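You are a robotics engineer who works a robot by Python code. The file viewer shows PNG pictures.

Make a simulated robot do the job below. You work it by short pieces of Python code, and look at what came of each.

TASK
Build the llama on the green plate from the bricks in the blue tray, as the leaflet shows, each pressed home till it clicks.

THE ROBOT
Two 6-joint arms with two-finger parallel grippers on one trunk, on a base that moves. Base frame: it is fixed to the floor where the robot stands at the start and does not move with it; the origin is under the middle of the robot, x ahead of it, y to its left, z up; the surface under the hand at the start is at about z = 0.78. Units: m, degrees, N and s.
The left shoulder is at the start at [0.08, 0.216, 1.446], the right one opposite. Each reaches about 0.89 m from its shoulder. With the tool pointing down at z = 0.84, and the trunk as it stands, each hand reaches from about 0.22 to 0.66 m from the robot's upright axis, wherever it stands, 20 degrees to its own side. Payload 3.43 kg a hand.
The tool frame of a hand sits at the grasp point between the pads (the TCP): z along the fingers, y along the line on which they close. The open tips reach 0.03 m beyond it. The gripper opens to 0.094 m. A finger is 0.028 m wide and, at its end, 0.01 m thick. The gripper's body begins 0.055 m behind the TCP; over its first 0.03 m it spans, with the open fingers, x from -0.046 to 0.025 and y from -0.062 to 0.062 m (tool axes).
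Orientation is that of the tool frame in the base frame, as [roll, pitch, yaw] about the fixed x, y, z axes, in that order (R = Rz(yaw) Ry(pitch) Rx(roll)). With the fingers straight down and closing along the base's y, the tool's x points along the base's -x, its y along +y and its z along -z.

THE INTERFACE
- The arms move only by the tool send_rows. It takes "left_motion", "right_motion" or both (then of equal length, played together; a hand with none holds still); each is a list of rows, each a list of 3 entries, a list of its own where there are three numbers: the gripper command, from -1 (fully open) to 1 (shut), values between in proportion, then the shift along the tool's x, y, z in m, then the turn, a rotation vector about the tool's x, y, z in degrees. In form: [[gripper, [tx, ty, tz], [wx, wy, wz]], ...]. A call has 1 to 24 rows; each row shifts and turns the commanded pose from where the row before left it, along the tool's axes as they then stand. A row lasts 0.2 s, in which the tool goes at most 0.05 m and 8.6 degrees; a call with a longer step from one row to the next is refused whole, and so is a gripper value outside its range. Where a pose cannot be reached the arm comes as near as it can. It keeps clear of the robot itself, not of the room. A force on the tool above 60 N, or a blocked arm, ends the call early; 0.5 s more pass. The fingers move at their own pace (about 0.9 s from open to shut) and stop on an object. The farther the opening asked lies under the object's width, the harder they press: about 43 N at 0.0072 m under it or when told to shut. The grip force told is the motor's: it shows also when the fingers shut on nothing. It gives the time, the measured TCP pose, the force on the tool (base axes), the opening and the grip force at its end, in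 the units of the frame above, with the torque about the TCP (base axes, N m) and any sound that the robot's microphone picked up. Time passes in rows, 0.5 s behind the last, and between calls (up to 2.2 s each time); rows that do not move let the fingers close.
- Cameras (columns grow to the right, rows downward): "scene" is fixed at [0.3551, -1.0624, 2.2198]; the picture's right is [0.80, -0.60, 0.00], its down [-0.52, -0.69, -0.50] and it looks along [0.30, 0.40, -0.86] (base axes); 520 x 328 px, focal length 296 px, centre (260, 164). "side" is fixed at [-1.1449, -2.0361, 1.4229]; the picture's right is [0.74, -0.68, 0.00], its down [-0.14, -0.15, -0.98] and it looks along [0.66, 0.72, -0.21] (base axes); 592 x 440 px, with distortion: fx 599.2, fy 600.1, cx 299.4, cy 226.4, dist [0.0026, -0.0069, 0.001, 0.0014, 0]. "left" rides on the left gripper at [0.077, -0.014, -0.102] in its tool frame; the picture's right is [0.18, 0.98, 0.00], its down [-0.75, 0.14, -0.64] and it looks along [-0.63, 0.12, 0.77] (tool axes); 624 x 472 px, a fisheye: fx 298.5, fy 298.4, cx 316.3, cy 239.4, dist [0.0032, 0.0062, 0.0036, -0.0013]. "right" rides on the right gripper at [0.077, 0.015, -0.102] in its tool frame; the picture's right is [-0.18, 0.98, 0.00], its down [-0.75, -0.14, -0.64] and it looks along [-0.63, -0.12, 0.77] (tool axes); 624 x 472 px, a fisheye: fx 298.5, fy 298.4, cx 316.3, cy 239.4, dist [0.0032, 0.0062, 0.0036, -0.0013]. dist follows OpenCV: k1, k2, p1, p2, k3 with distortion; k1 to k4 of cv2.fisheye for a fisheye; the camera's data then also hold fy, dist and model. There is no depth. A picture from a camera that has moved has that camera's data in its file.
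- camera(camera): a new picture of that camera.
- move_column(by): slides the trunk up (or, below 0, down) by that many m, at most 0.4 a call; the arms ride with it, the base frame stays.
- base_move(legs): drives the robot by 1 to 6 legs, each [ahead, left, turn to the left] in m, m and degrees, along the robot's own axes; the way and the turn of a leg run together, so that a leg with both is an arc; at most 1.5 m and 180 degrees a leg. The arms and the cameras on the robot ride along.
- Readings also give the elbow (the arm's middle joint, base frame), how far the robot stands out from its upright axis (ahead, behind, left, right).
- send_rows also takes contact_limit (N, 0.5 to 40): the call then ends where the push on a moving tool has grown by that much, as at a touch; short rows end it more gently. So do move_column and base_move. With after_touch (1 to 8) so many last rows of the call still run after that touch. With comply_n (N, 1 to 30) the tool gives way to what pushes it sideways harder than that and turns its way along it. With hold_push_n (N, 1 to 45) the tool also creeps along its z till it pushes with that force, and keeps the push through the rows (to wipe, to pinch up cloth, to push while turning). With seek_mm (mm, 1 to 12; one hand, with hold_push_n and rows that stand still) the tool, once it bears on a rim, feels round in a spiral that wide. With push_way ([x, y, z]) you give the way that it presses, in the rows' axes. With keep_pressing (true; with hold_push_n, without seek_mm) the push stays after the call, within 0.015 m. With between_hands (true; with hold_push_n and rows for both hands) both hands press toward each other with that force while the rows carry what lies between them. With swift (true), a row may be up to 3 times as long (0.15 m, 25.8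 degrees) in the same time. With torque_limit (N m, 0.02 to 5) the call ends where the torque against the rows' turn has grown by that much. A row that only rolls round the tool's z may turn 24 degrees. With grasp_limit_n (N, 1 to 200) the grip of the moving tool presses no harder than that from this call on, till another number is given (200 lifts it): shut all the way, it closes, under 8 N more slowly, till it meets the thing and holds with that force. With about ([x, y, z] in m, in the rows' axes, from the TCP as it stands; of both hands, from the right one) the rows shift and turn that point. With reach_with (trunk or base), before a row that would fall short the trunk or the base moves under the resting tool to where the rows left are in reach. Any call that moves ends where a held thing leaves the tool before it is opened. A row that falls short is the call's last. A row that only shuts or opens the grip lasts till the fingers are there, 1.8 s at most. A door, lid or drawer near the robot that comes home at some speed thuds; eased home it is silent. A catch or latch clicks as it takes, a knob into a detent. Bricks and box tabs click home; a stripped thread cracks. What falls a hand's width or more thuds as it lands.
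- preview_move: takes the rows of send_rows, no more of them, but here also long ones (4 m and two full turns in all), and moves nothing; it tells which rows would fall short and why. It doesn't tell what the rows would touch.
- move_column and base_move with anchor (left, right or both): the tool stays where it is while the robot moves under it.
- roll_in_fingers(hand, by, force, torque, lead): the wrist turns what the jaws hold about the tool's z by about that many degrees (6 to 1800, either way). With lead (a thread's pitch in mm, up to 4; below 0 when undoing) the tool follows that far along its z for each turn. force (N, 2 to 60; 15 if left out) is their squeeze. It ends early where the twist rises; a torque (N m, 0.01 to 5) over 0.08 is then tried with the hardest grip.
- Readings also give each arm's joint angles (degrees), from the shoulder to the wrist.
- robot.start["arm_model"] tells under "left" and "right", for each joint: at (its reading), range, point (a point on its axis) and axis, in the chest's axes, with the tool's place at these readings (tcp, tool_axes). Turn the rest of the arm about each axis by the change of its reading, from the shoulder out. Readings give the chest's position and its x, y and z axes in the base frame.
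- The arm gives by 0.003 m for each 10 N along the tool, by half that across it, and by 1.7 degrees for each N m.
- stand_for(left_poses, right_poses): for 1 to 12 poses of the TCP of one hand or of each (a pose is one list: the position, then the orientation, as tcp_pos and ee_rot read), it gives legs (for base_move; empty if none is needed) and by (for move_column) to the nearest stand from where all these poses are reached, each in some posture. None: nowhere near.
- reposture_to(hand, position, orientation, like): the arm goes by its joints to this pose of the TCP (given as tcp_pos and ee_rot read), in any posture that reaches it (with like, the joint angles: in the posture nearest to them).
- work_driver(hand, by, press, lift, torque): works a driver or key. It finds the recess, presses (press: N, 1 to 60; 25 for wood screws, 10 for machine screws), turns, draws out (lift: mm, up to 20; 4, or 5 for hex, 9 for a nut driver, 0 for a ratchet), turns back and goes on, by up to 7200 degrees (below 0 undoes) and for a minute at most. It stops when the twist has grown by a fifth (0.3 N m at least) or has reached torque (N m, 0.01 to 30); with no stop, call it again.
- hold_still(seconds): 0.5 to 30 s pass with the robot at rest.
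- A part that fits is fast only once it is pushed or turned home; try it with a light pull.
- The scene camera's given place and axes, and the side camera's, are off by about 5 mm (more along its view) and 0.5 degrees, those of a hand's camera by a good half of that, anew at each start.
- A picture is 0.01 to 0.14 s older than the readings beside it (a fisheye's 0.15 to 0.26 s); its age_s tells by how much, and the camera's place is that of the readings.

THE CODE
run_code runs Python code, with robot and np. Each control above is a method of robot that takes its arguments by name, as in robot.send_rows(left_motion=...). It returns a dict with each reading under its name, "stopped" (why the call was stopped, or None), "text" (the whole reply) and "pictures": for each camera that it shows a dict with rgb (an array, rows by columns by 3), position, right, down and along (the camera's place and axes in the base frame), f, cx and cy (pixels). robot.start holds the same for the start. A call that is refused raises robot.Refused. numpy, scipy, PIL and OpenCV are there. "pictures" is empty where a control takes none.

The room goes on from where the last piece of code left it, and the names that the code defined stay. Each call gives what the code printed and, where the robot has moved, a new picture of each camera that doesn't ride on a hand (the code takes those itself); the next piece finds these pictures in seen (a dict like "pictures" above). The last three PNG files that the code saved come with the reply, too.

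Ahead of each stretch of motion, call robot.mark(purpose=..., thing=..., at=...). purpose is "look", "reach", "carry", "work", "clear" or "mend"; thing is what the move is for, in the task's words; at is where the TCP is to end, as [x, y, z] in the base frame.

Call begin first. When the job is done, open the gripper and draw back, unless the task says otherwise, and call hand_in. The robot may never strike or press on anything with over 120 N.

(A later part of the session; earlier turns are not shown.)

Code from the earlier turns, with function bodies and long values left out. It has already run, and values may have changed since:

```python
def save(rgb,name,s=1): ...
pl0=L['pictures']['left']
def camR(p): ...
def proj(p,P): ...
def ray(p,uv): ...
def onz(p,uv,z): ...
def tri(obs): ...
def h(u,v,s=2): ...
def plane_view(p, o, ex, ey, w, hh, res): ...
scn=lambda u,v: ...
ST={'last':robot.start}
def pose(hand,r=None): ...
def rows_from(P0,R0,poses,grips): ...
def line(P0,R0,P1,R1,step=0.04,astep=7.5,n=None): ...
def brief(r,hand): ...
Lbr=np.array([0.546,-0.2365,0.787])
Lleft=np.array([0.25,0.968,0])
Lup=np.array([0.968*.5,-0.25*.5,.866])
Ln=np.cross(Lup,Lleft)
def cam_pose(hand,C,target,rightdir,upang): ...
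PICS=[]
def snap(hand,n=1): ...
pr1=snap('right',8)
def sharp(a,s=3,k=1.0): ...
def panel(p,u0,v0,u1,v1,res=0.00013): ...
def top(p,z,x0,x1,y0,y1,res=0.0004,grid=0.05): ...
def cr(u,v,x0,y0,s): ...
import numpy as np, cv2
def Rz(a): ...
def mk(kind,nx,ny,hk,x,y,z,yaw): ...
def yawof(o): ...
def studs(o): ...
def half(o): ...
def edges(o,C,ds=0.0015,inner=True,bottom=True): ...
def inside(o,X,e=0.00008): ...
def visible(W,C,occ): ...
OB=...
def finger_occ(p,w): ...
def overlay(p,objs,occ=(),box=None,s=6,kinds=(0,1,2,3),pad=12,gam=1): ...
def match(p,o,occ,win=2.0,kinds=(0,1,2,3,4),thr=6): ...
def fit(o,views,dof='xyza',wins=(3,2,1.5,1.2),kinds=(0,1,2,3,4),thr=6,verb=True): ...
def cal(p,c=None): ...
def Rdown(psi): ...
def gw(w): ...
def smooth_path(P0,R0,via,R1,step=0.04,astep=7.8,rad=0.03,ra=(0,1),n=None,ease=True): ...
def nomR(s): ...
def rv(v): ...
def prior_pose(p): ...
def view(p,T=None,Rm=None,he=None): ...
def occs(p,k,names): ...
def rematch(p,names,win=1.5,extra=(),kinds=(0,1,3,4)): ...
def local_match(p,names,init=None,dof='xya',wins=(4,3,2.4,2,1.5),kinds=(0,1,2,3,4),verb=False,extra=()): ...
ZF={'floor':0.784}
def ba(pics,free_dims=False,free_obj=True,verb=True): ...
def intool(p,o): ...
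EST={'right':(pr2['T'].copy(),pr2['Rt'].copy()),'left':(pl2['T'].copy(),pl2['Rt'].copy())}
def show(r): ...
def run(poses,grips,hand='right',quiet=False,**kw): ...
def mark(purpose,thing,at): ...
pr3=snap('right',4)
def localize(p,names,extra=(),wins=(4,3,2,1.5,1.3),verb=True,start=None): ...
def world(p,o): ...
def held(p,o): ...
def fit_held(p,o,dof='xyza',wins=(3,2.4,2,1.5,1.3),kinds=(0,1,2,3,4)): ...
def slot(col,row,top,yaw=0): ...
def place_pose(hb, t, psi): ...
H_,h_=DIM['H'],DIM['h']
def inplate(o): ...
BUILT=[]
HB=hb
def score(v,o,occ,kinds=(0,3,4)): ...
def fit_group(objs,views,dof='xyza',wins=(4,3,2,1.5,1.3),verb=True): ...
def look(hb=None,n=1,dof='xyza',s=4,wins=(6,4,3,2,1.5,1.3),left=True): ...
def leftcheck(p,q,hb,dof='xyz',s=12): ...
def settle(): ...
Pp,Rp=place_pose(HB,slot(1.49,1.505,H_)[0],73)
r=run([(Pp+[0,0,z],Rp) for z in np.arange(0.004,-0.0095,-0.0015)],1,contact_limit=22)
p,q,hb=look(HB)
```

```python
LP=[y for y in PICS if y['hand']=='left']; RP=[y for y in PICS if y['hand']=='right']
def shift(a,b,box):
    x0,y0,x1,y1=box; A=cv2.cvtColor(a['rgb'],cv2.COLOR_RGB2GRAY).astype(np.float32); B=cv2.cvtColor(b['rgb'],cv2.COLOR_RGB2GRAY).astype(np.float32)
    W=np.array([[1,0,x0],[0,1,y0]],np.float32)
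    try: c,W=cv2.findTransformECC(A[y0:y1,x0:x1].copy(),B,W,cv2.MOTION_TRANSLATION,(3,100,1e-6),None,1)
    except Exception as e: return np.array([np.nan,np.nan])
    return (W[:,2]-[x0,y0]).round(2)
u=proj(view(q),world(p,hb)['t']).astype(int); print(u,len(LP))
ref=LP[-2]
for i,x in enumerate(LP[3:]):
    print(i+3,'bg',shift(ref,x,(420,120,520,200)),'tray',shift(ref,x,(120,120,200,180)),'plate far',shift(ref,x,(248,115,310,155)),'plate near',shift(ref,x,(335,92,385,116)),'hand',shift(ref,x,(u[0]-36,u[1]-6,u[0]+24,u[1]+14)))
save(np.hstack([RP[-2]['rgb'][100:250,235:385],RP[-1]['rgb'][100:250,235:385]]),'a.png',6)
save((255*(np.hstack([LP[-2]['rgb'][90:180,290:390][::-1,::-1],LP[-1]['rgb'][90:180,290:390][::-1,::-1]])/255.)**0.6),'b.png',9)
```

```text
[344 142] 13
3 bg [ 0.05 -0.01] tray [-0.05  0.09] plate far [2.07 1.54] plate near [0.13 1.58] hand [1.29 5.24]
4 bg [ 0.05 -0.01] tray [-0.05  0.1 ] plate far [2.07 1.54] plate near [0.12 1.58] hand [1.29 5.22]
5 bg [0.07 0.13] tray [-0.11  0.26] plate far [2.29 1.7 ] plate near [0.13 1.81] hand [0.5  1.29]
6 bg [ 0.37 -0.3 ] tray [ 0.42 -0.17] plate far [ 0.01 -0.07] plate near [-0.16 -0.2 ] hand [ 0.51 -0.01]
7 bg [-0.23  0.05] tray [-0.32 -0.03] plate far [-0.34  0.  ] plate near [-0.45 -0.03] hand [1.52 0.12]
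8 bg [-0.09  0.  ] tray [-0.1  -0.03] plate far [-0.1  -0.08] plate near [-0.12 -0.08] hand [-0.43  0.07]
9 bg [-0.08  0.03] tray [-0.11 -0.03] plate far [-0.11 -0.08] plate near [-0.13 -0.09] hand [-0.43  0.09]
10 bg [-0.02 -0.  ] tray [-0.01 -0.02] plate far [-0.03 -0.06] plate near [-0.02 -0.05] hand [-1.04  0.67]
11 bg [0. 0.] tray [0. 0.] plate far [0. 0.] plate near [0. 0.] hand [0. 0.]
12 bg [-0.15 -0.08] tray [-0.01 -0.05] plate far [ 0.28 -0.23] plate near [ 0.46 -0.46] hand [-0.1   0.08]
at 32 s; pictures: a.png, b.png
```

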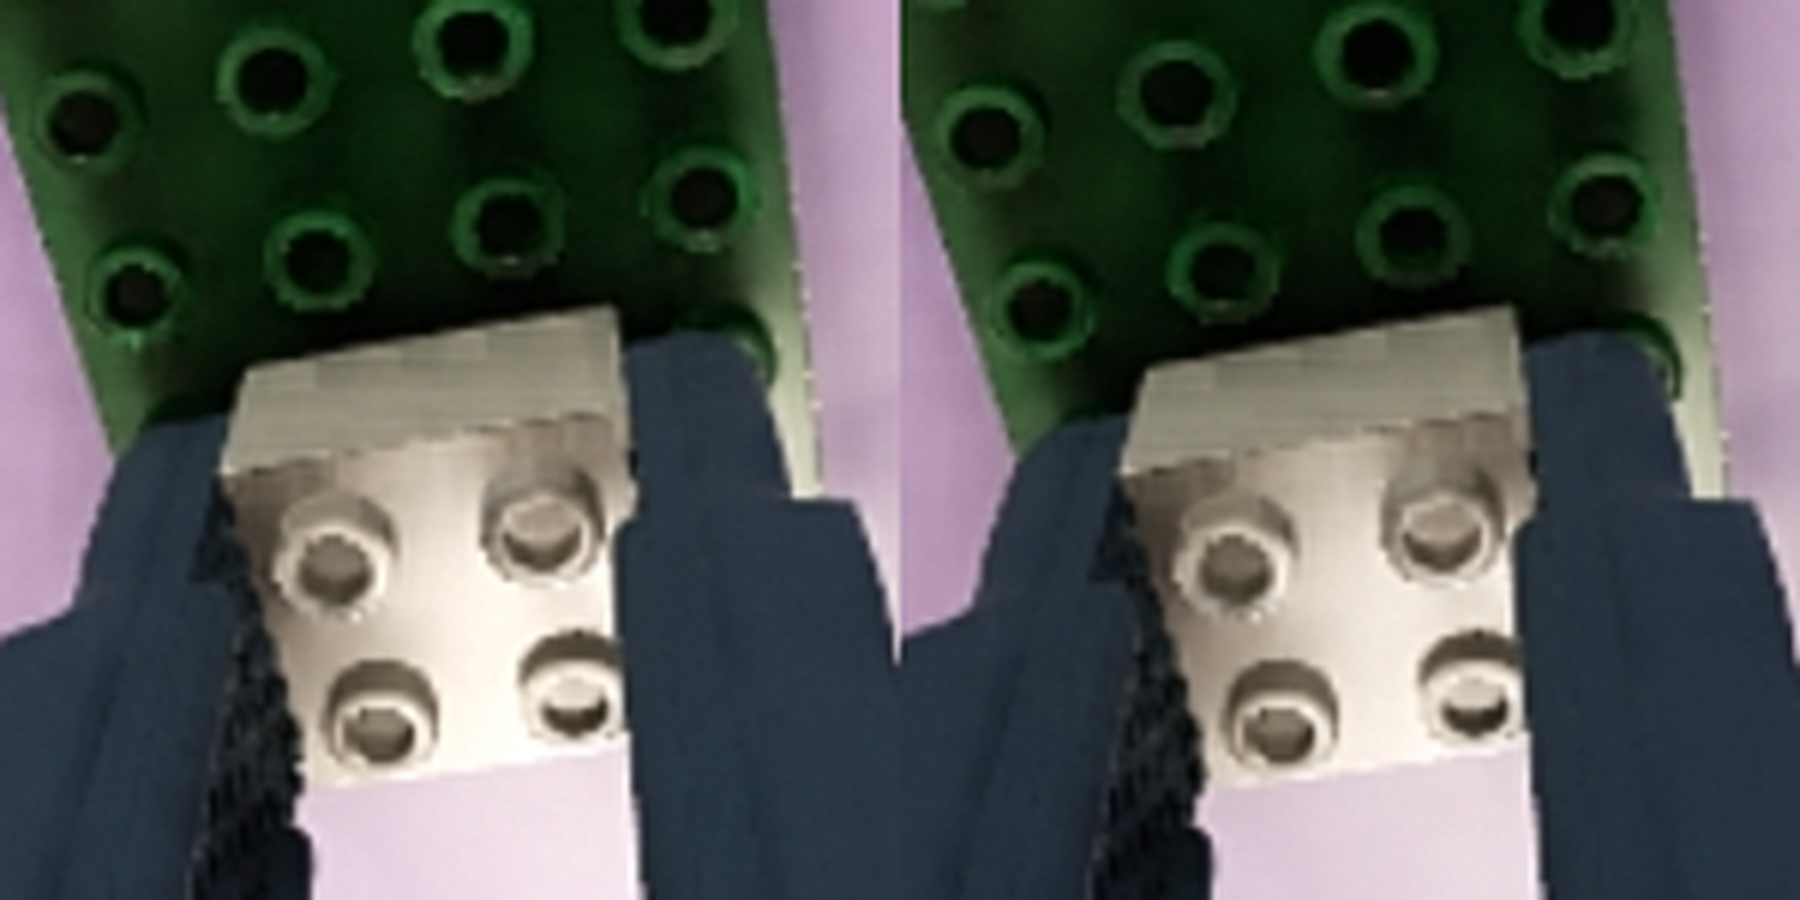

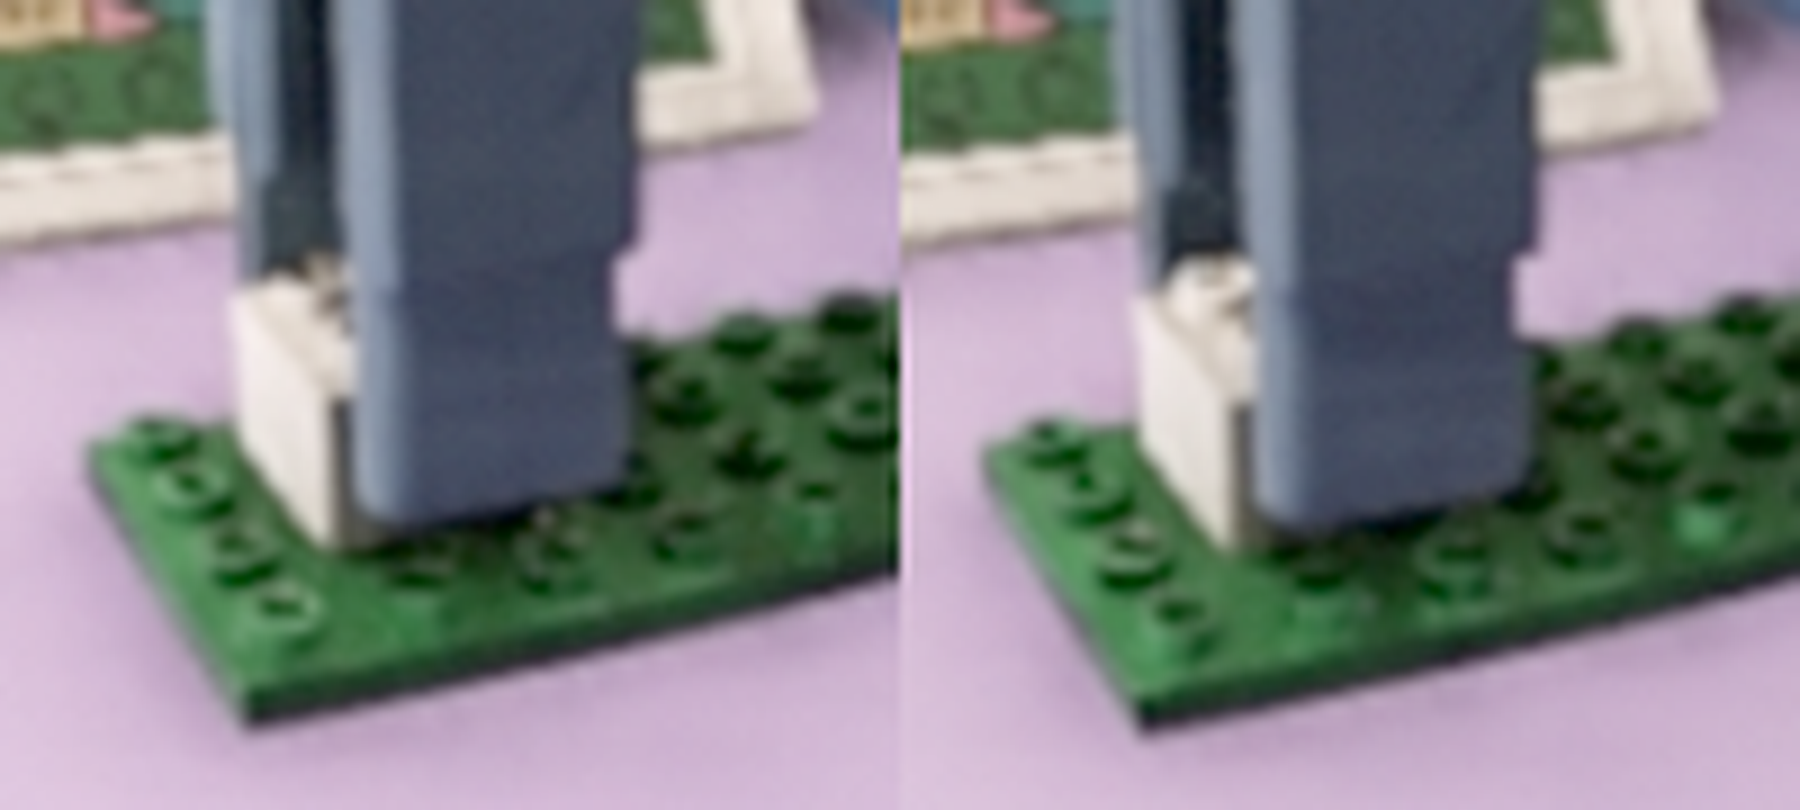

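```python
Pp,Rp=place_pose(HB,slot(1.5,1.495,H_)[0],73); Rp=Rz(0.13)@p['Rt']
mark('mend','white 2x2 brick (hind leg)',Pp+[0,0,0.0055])
r=run([(p['T']+[0,0,0.0025],p['Rt']),(Pp+[0,0,0.0068],Rp),(Pp+[0,0,0.006],Rp)],1,quiet=True); show(settle())
p,q,hb=look(HB)
def moved(ref,x,u): print('bg',shift(ref,x,(420,120,520,200)),'plate far',shift(ref,x,(248,115,310,155)),'plate near',shift(ref,x,(335,92,385,116)),'hand',shift(ref,x,(u[0]-36,u[1]-6,u[0]+24,u[1]+14)))
moved(ref,q,u)
```

```text
t: 33.8 | tcp_pos: [0.4747, -0.0972, 0.8276] | ee_rot: [-180.0, 0.1, -105.9] | wrist_force: [0.0, 0.5, 0.0] | mean force: [-0.01, -0.04, -0.26] | wrist_torque: [0.0, -0.01, 0.02] | width: 0.0304 | grasp_force: 43.6 | joint angles: [-16.5, 9.9, 0.0, 75.5, 0.1, -85.3, -57.6] | stopped: None
held mm [-0.86  0.08 17.35] rot [0.02 0.13 0.14]
group [ 0.4677 -0.1277  0.7868] [   0.      0.   -105.45] n 673 mad 0.21
vs est [-0.4 -0.2 -1.4]
in plate: col 1.522 row 1.506 bottom 4.65 mm [ -0.03  -0.01 179.75]
bg [ 0.02 -0.03] plate far [-0.27 -0.46] plate near [-0.01 -0.81] hand [-0.43 -0.22]
at 34 s; pictures: scene, side, a.png
```

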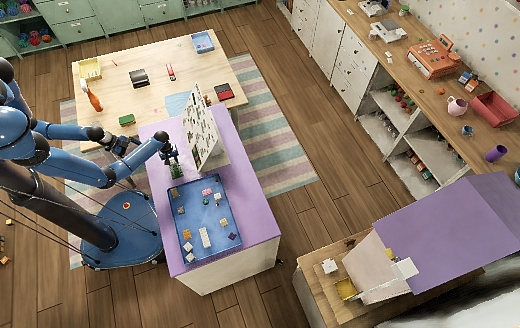

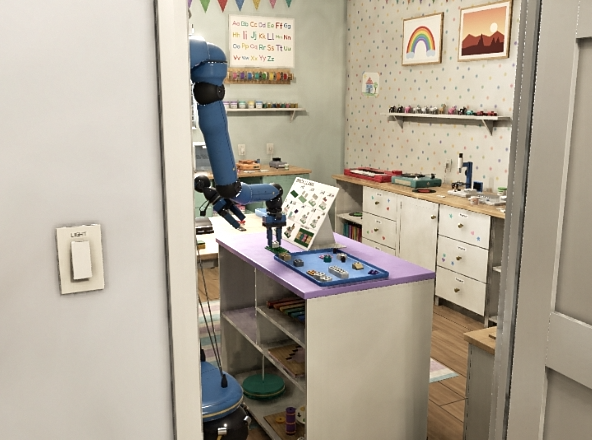

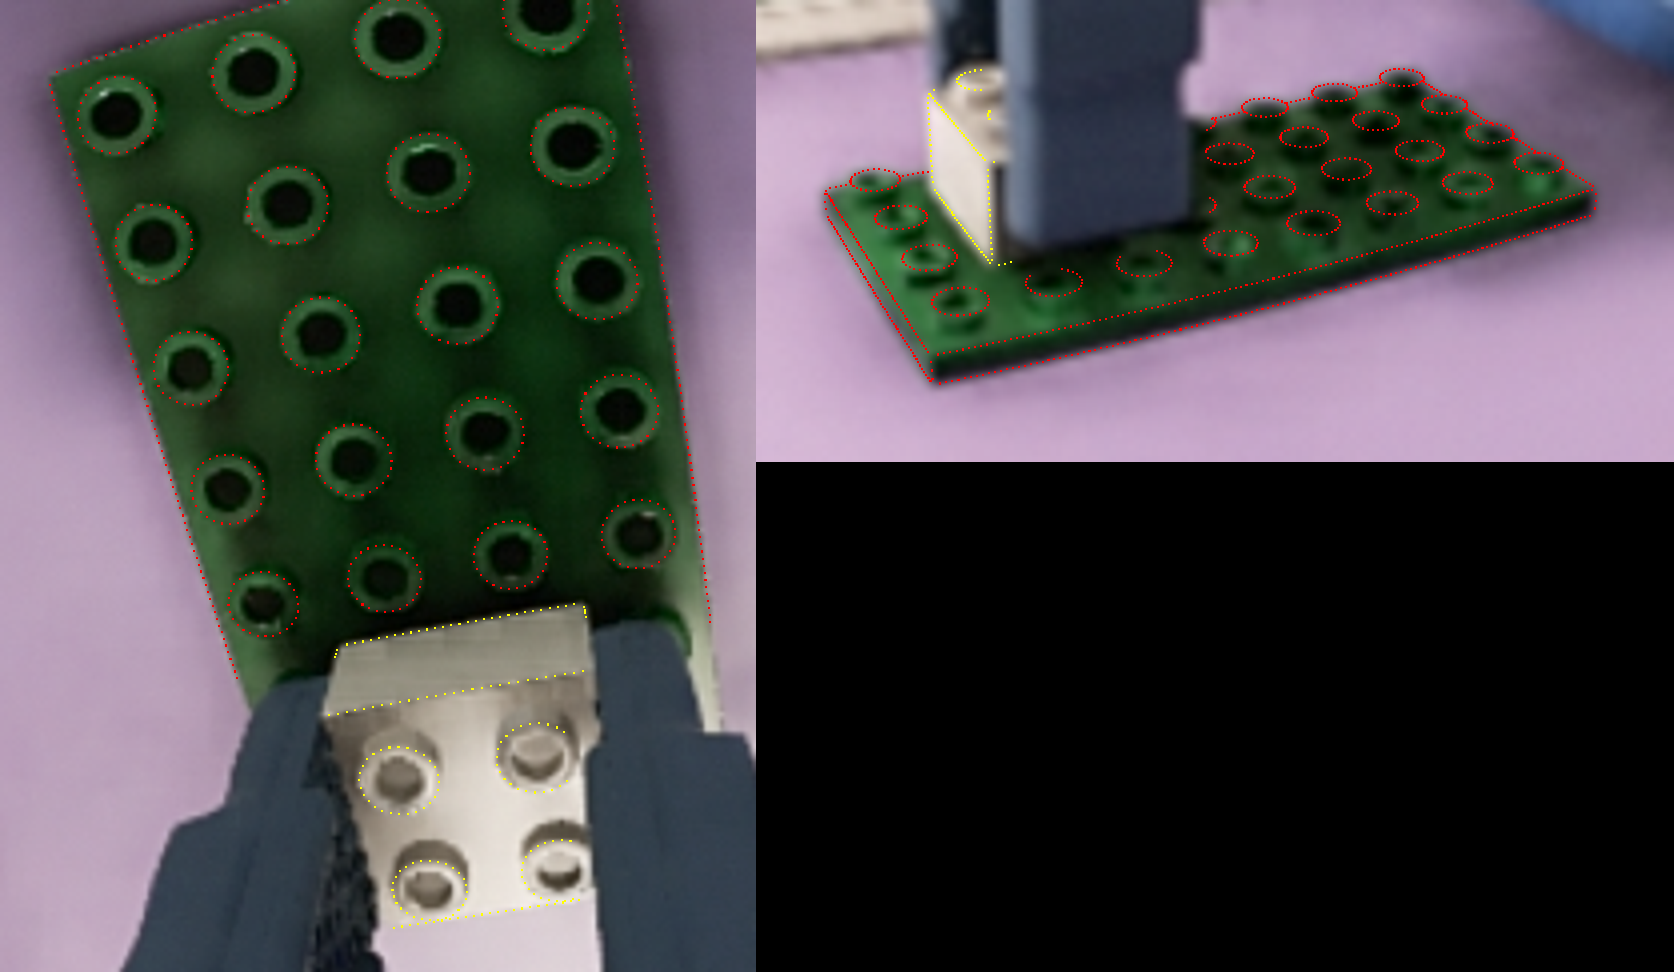

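```python
ref=q
mark('work','white 2x2 brick (hind leg)',Pp)
r=run([EST['right']]*3,1,hold_push_n=32,keep_pressing=True); 
p,q,hb=look(HB); moved(ref,q,u); leftcheck(p,q,hb)
```

```text
t: 34.7 | tcp_pos: [0.4761, -0.0966, 0.8218] | ee_rot: [-179.9, 0.0, -105.9] | wrist_force: [-6.0, -4.3, 26.8] | mean force: [-2.81, -2.19, 14.65] | still pressing with: 32 | wrist_torque: [-0.06, 0.25, -0.01] | width: 0.0304 | grasp_force: 42.8 | joint angles: [-16.6, 10.7, 0.0, 73.3, 0.0, -84.0, -57.6] | heard: click | stopped: None
held mm [-1.06  0.05 17.6 ] rot [0.01 0.13 0.04]
group [ 0.4675 -0.127   0.7852] [   0.      0.   -105.86] n 682 mad 0.24
vs est [ 0.1 -0.2  0.1]
in plate: col 1.475 row 1.507 bottom -0.07 mm [  -0.09    0.1  -179.99]
bg [ 0.28 -0.61] plate far [ 1.01 -0.38] plate near [1.15 0.02] hand [ 1.22 -2.71]
left shift [0.136  1.1569 0.    ]
at 35 s; pictures: scene, side, a.png, b.png
```

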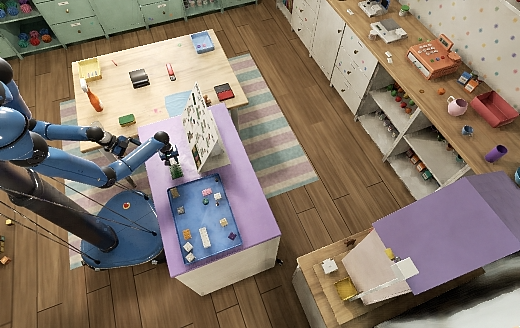

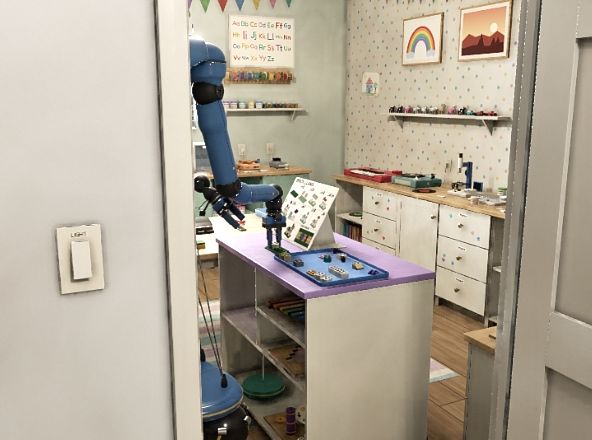

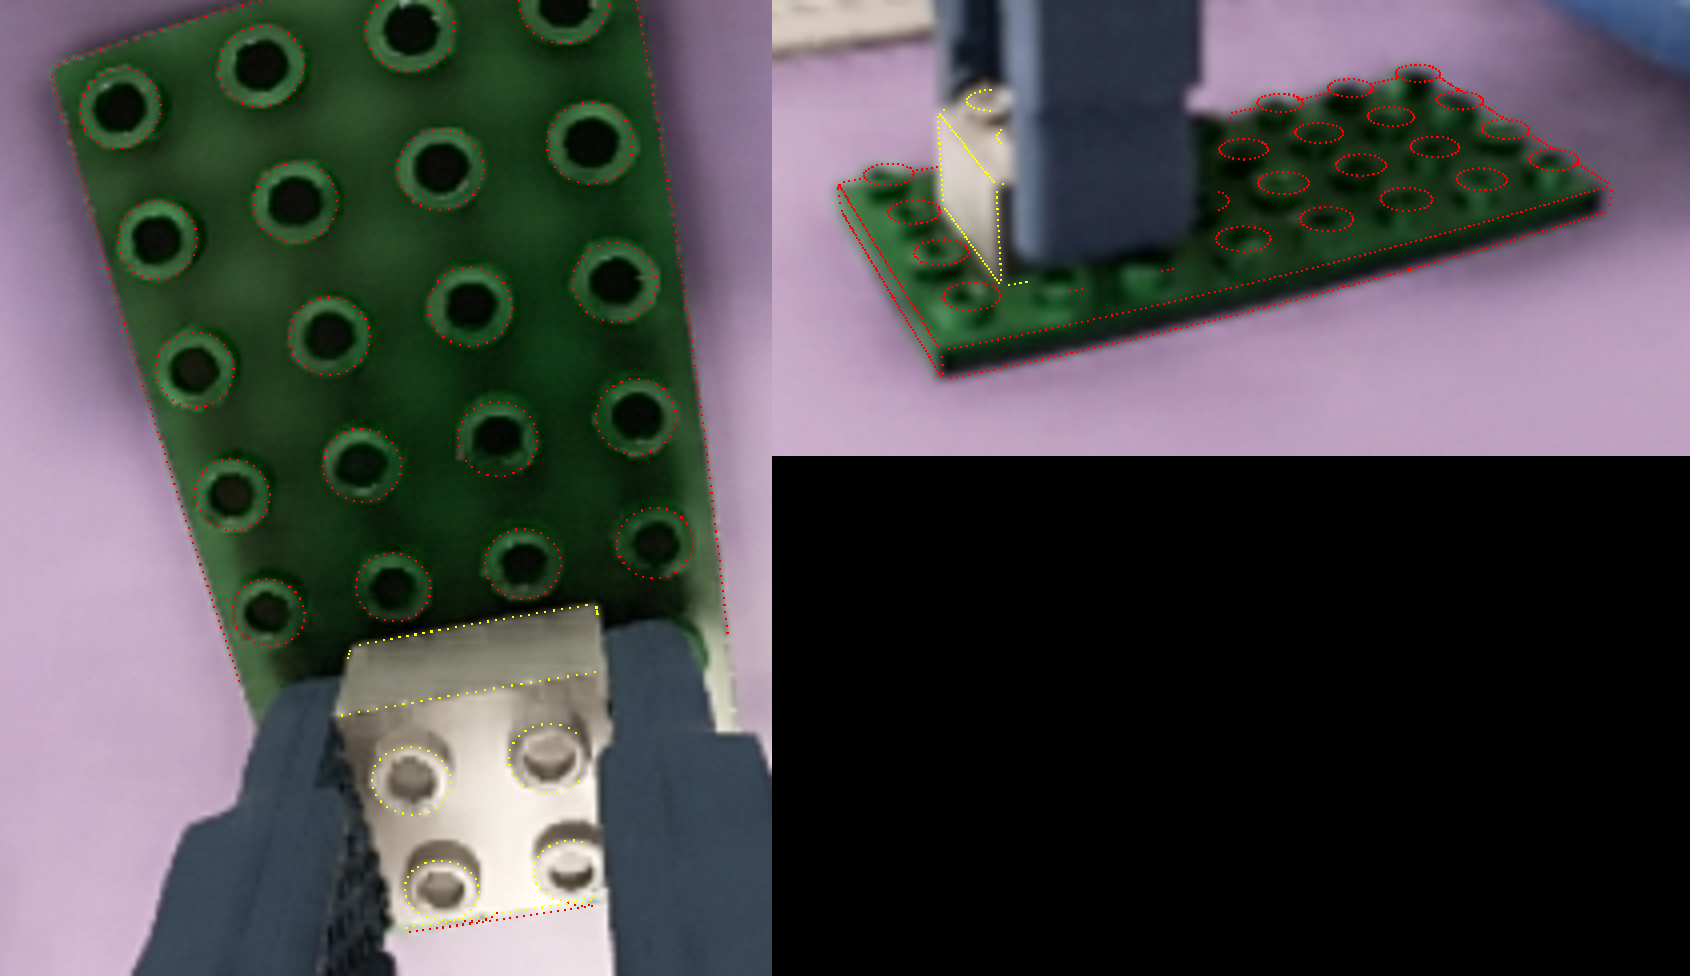

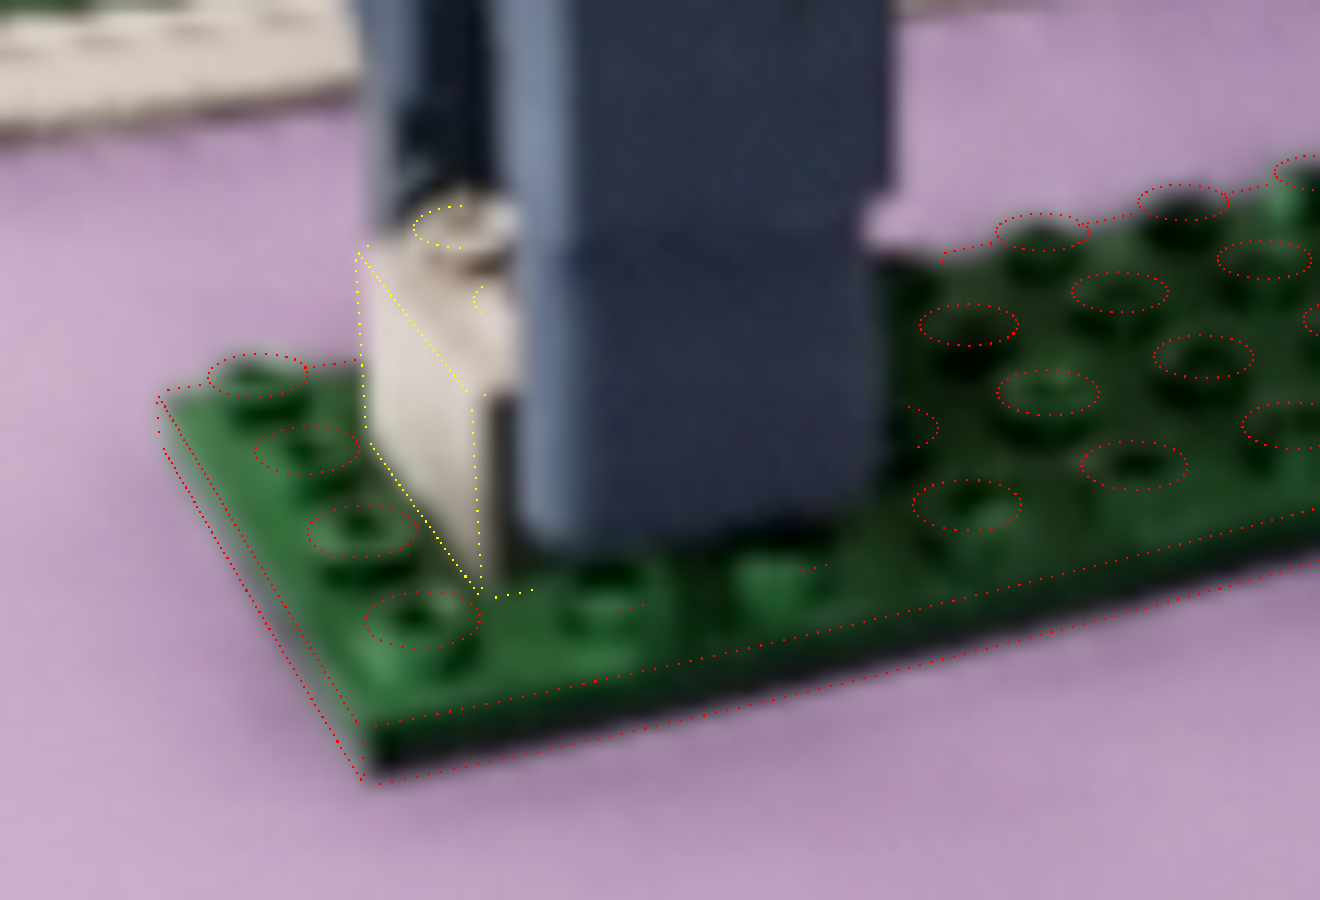

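```python
r=run([EST['right']]*4,1,hold_push_n=1.5)
t,R_=slot(1.5,1.5,H_); OB['W3']=dict(OB['W3'],t=t,R=R_); BUILT.append('W3')
for z in (0.797,):
    a=top(view(pr1),z,0.23,0.43,-0.68,-0.20,0.0003,0.02); b=top(view(pr3),z,0.34,0.66,-0.50,-0.20,0.0003,0.02)
    save(a,'a.png'); save(b,'b.png')
save(top(view(pl0),z,0.34,0.66,-0.50,-0.20,0.0003,0.02),'c.png')
```

```text
t: 35.7 | tcp_pos: [0.4756, -0.0964, 0.8218] | ee_rot: [-179.8, 0.2, -105.8] | wrist_force: [0.6, -0.5, 0.2] | mean force: [-1.3, -0.76, 6.53] | wrist_torque: [-0.06, -0.01, 0.01] | width: 0.0304 | grasp_force: 43.1 | joint angles: [-16.6, 10.0, 0.0, 74.6, 0.0, -84.5, -57.5] | stopped: None
at 36 s; pictures: scene, side, a.png, b.png, c.png
```

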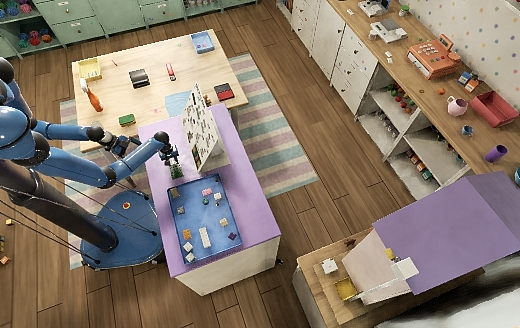

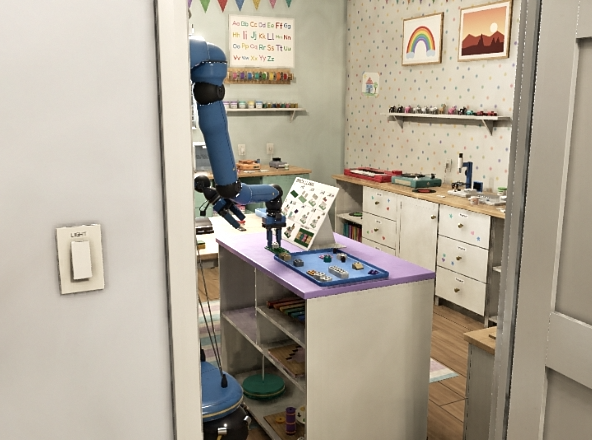

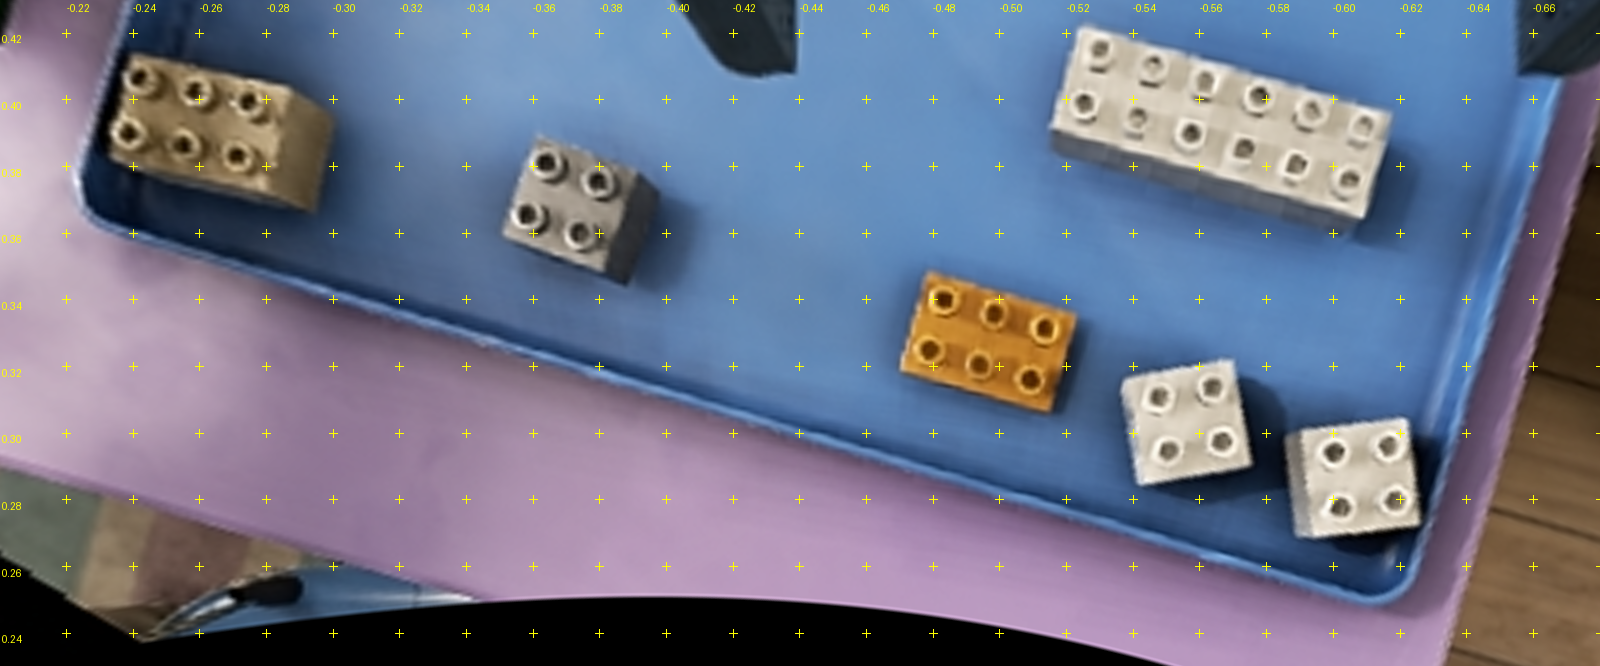

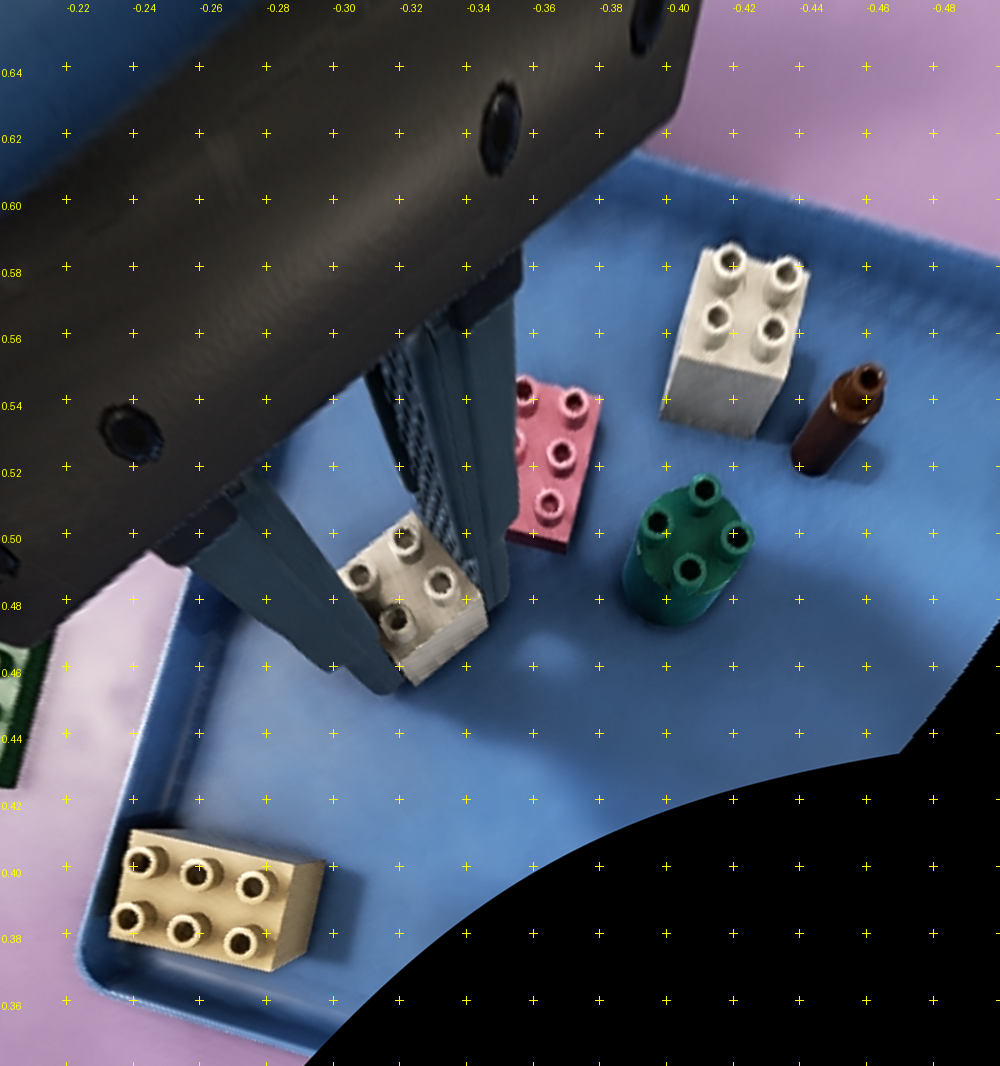

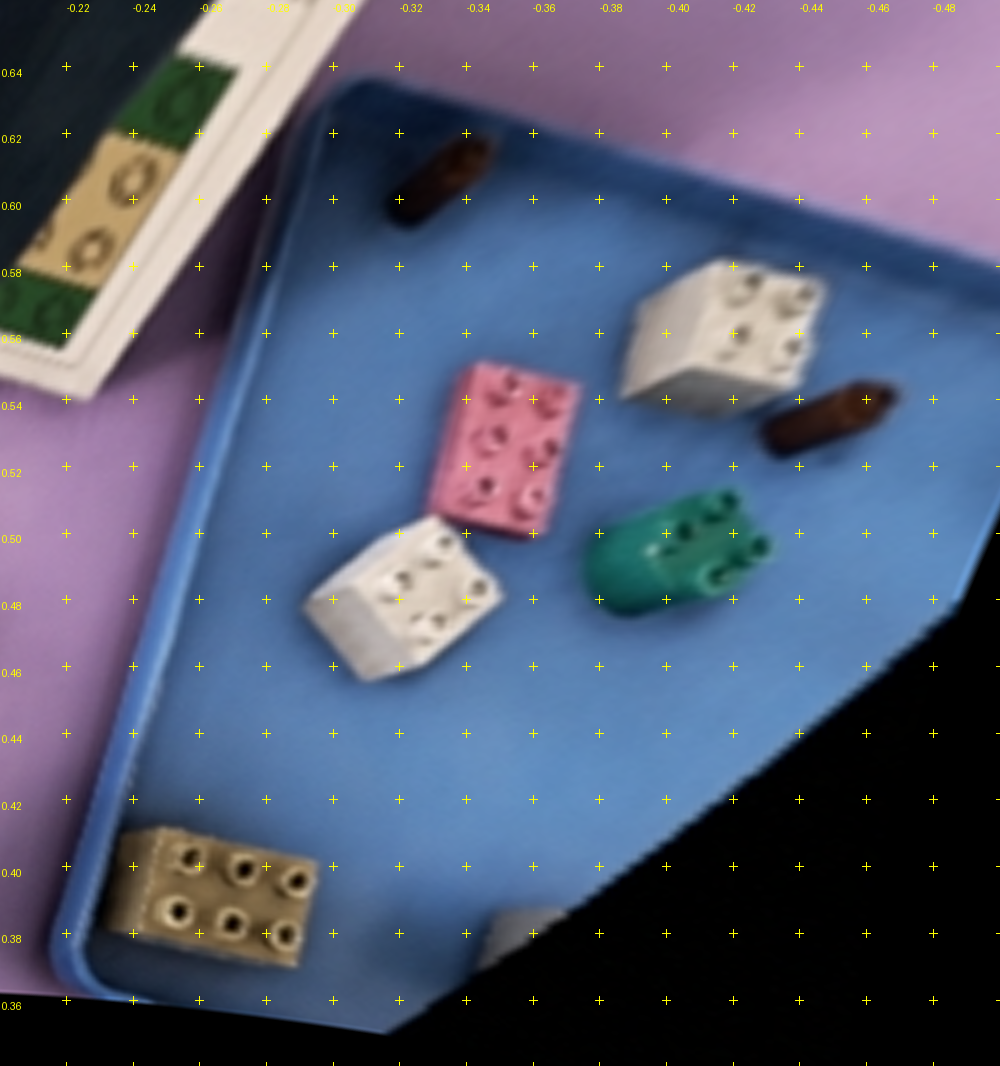

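```python
def hand_pts(w):
    P=[[x,s*(w/2+0.012),0.03] for x in (-.014,.014) for s in (1,-1)]+[[x,s*(w/2+0.02),-0.005] for x in (-.014,.014) for s in (1,-1)]
    P+=[[x,y,z] for x in (-.05,-.012,.028) for y in (-.066,-.03,0,.03,.066) for z in (-.055,-.09,-.13)]
    P+=[[x,y,z] for x in (.06,.11) for y in (-.015,.045) for z in (-.085,-.14)]+[[.055*np.cos(a),.055*np.sin(a),z] for a in np.arange(8)*np.pi/4 for z in (-.17,-.21,-.25)]
    return np.array(P)
def leaf_clear(ps,w=0.045):
    m=9
    for P,Rm in ps:
        X=hand_pts(w)@Rm.T+P-Lbr; a=X@Lleft; b=X@Lup; c=X@Ln
        m=min(m,np.sqrt((a-np.clip(a,0,.42))**2+(b-np.clip(b,0,.305))**2+np.maximum(c,0)**2).min())
    return round(m,3)
def release_and_go(thing,nxt,PH,Rg,wopen,wnext,zc,vias=(),ra=(0.12,0.9),zv=None,**kw):
    P0,R0=EST['right']
    ps=smooth_path(P0,R0,[np.r_[P0[:2],zc]]+list(vias)+[np.r_[PH[:2],zv or max(PH[2]+0.02,min(zc,0.89))],PH],Rg,rad=0.03,ra=ra,**kw)
    lc=leaf_clear(ps); print('rows',len(ps),'leaflet clearance',lc); assert lc>0.015
    k=next(i for i,(P,_) in enumerate(ps) if P[2]>P0[2]+0.022)+1
    pv=robot.preview_move(right_motion=rows_from(P0,R0,ps,[0]*len(ps))[:24])['text']; assert pv.startswith('every row'),pv
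    mark('clear',thing,P0); run([(P0,R0)],gw(wopen),quiet=True)
    mark('reach',nxt,PH); g=[gw(wopen)]*k+[gw(wnext)]*(len(ps)-k)
    for i in range(0,len(ps),24):
        r=run(ps[i:i+24],g[i:i+24],quiet=True)
        if r['stopped'] or 'heard' in r['text']: show(r); break
    show(settle())
TRAY=[k for k in OB if k not in ('G','W3')]
def tray_look(k,names=None,dof='xya',s=6):
    p=snap('right',2); p['w']=ST['last']['right_width']; v=view(p)
    def inview(o):
        u=proj(v,o['t']); return 15<u[1]<270 and np.hypot(u[0]-316,u[1]-239)<305 and np.linalg.norm(o['t']-v['position'])<0.33
    names=names or [j for j in TRAY if inview(OB[j])]; print(names)
    localize(p,names); EST['right']=(p['T'],p['Rt'])
    old=OB[k]; OB[k]=fit(old,[(view(p),occs(p,k,names))],dof,wins=(2,1.5,1.3)); print('moved mm',((OB[k]['t']-old['t'])*1e3).round(1),'in tool',(intool(p,OB[k])[0]*1e3).round(1))
    save(overlay(view(p),[OB[j] for j in names],finger_occ(view(p),p['w']),box=(60,0,564,290),s=3),'a.png'); return p
PH=np.r_[OB['W4']['t'][:2],0.852]; Rg=Rdown(yawof(OB['W4'])+90)
release_and_go('white 2x2 brick (hind leg)','white 2x2 brick (front leg)',PH,Rg,0.041,0.041,0.875,vias=[[0.47,-0.27,0.88]])
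pt=tray_look('W4'); REST=[pt]
```

```text
rows 12 leaflet clearance 0.058
t: 39.9 | tcp_pos: [0.5603, -0.4225, 0.8553] | ee_rot: [179.9, 0.0, -103.3] | wrist_force: [0.3, 0.3, -0.6] | mean force: [-0.17, 0.42, -0.13] | wrist_torque: [0.0, -0.03, 0.02] | width: 0.0414 | grasp_force: 0.1 | joint angles: [23.3, 30.6, 0.0, 49.1, 0.0, -79.8, -100.0] | stopped: None
['W4', 'PK', 'TE', 'HD', 'E1', 'GY']
loc right [ 0.5593 -0.4222  0.8532] [ 180.      0.1  -103.46] vs read [-0.5  0.6 -1.7] [ 0.09 -0.12 -0.17] vs est [-0.4 -1.7  1.2] n 899 mad 0.24
t [ 0.5598 -0.4205  0.8022] rpy [  0.     0.   -12.79] n 259 mad 0.21
moved mm [ 0.1 -0.   0. ] in tool [-1.7 -0.1 51. ]
at 40 s; pictures: scene, side, a.png
```

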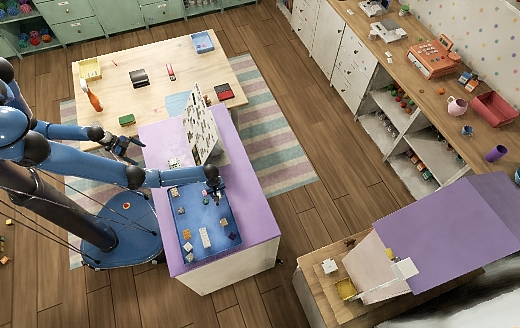

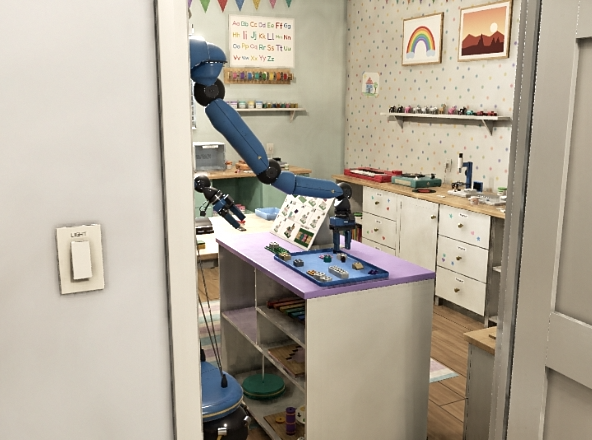

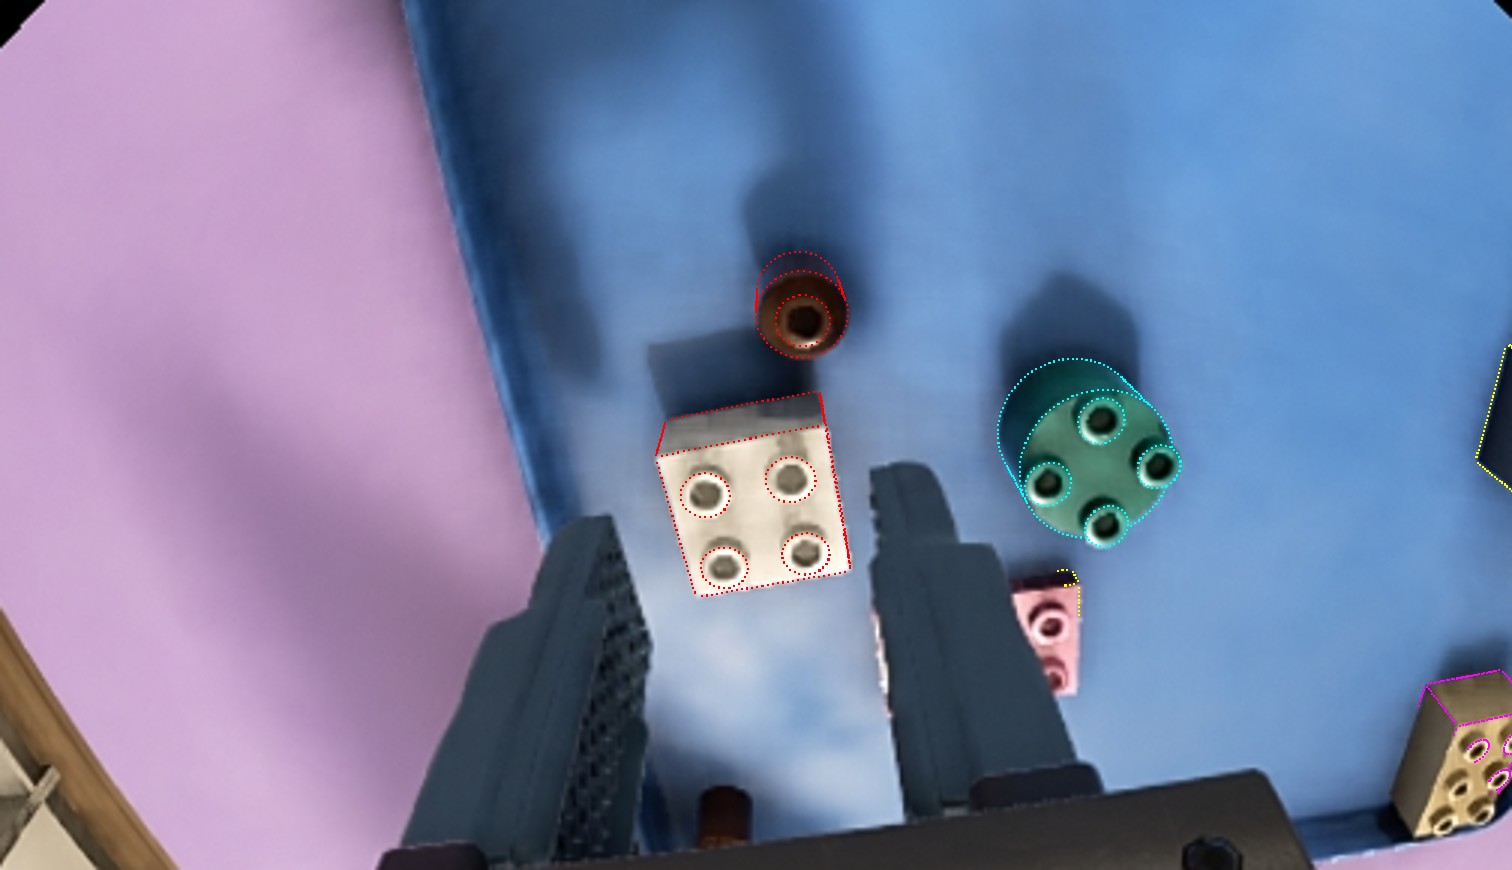

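```python
def grasp(k,thing,Rg,tip,wopen,off=(0,0),**kw):
    Pg=np.r_[OB[k]['t'][:2],ZF['floor']+0.03+tip]-Rg@[off[0],off[1],0]
    mark('reach',thing,Pg); P0=EST['right'][0]; dz=P0[2]-Pg[2]
    ps=[(Pg+[0,0,dz*f],Rg) for f in (0.7,0.35,0.1,0)]
    r=run(ps+[ps[-1]]*2,[gw(wopen)]*(len(ps)+1)+[1],**kw)
    hb=dict(OB[k],t=Rg.T@(OB[k]['t']-Pg),R=Rg.T@OB[k]['R'],held=True); return hb
def carry(k,thing,hb,tgt,zc,vias=(),hov=0.009,psi=None,ra=(0.08,0.88),z0=None):
    Pp,Rp=place_pose(hb,slot(*tgt)[0],yawof(OB['G'])+180 if psi is None else psi); P0=EST['right'][0]; Ph=Pp+[0,0,hov]
    ps=smooth_path(*EST['right'],[np.r_[P0[:2],z0 or min(zc,0.89)]]+list(vias)+[np.r_[Ph[:2],zc],Ph],Rp,rad=0.03,ra=ra)
    lc=leaf_clear(ps); print('rows',len(ps),'leaflet clearance',lc); assert lc>0.015
    pv=robot.preview_move(right_motion=rows_from(*EST['right'],ps,[1]*len(ps))[:24])['text']; assert pv.startswith('every row'),pv
    mark('carry',thing,Ph)
    for i in range(0,len(ps),24):
        r=run(ps[i:i+24],1,quiet=True)
        if r['stopped'] or 'heard' in r['text']: show(r); break
    if k in TRAY: TRAY.remove(k)
    show(settle())
def quick_held(hb,dof='xyza'):
    p=snap('right',1); p['w']=ST['last']['right_width']; view(p); return fit_held(p,hb,dof,wins=(5,4,3,2.4,2,1.5,1.3)),p
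TH='white 2x2 brick (front leg)'
HB=grasp('W4',TH,Rdown(yawof(OB['W4'])+90),0.008,0.041)
assert 0.028<ST['last']['right_width']<0.033
HB,_=quick_held(HB)
carry('W4',TH,HB,(5.5,1.5,H_),0.872,vias=[[0.475,-0.28,0.872]])
p,q,hb=look(HB)
```

```text
t: 41.7 | tcp_pos: [0.5595, -0.4201, 0.8215] | ee_rot: [179.8, 0.0, -102.3] | wrist_force: [-0.1, -0.6, 0.3] | mean force: [-0.01, -0.08, -0.01] | wrist_torque: [0.01, -0.01, 0.02] | width: 0.0302 | grasp_force: 43.2 | joint angles: [23.0, 34.2, 0.0, 36.5, 0.0, -70.9, -100.7] | stopped: None
held mm [ 0.55  0.05 18.56] rot [ -0.     0.   -89.89]
rows 11 leaflet clearance 0.054
t: 44.8 | tcp_pos: [0.4577, -0.1581, 0.8321] | ee_rot: [-180.0, -0.1, -105.7] | wrist_force: [-0.4, 0.0, 0.0] | mean force: [-0.46, 0.11, -0.04] | wrist_torque: [0.02, 0.0, 0.01] | width: 0.0302 | grasp_force: 43.3 | joint angles: [-8.8, 4.7, 0.0, 82.9, -0.2, -87.7, -65.5] | stopped: None
held mm [ 0.66  0.12 18.33] rot [ -0.    -0.   -89.81]
group [ 0.4674 -0.1275  0.7865] [   0.      0.   -105.92] n 332 mad 0.22
vs est [-0.3 -0.6 -1.1]
in plate: col 5.517 row 1.489 bottom 8.17 mm [-0.05 -0.01 90.27]
at 45 s; pictures: scene, side, a.png
```

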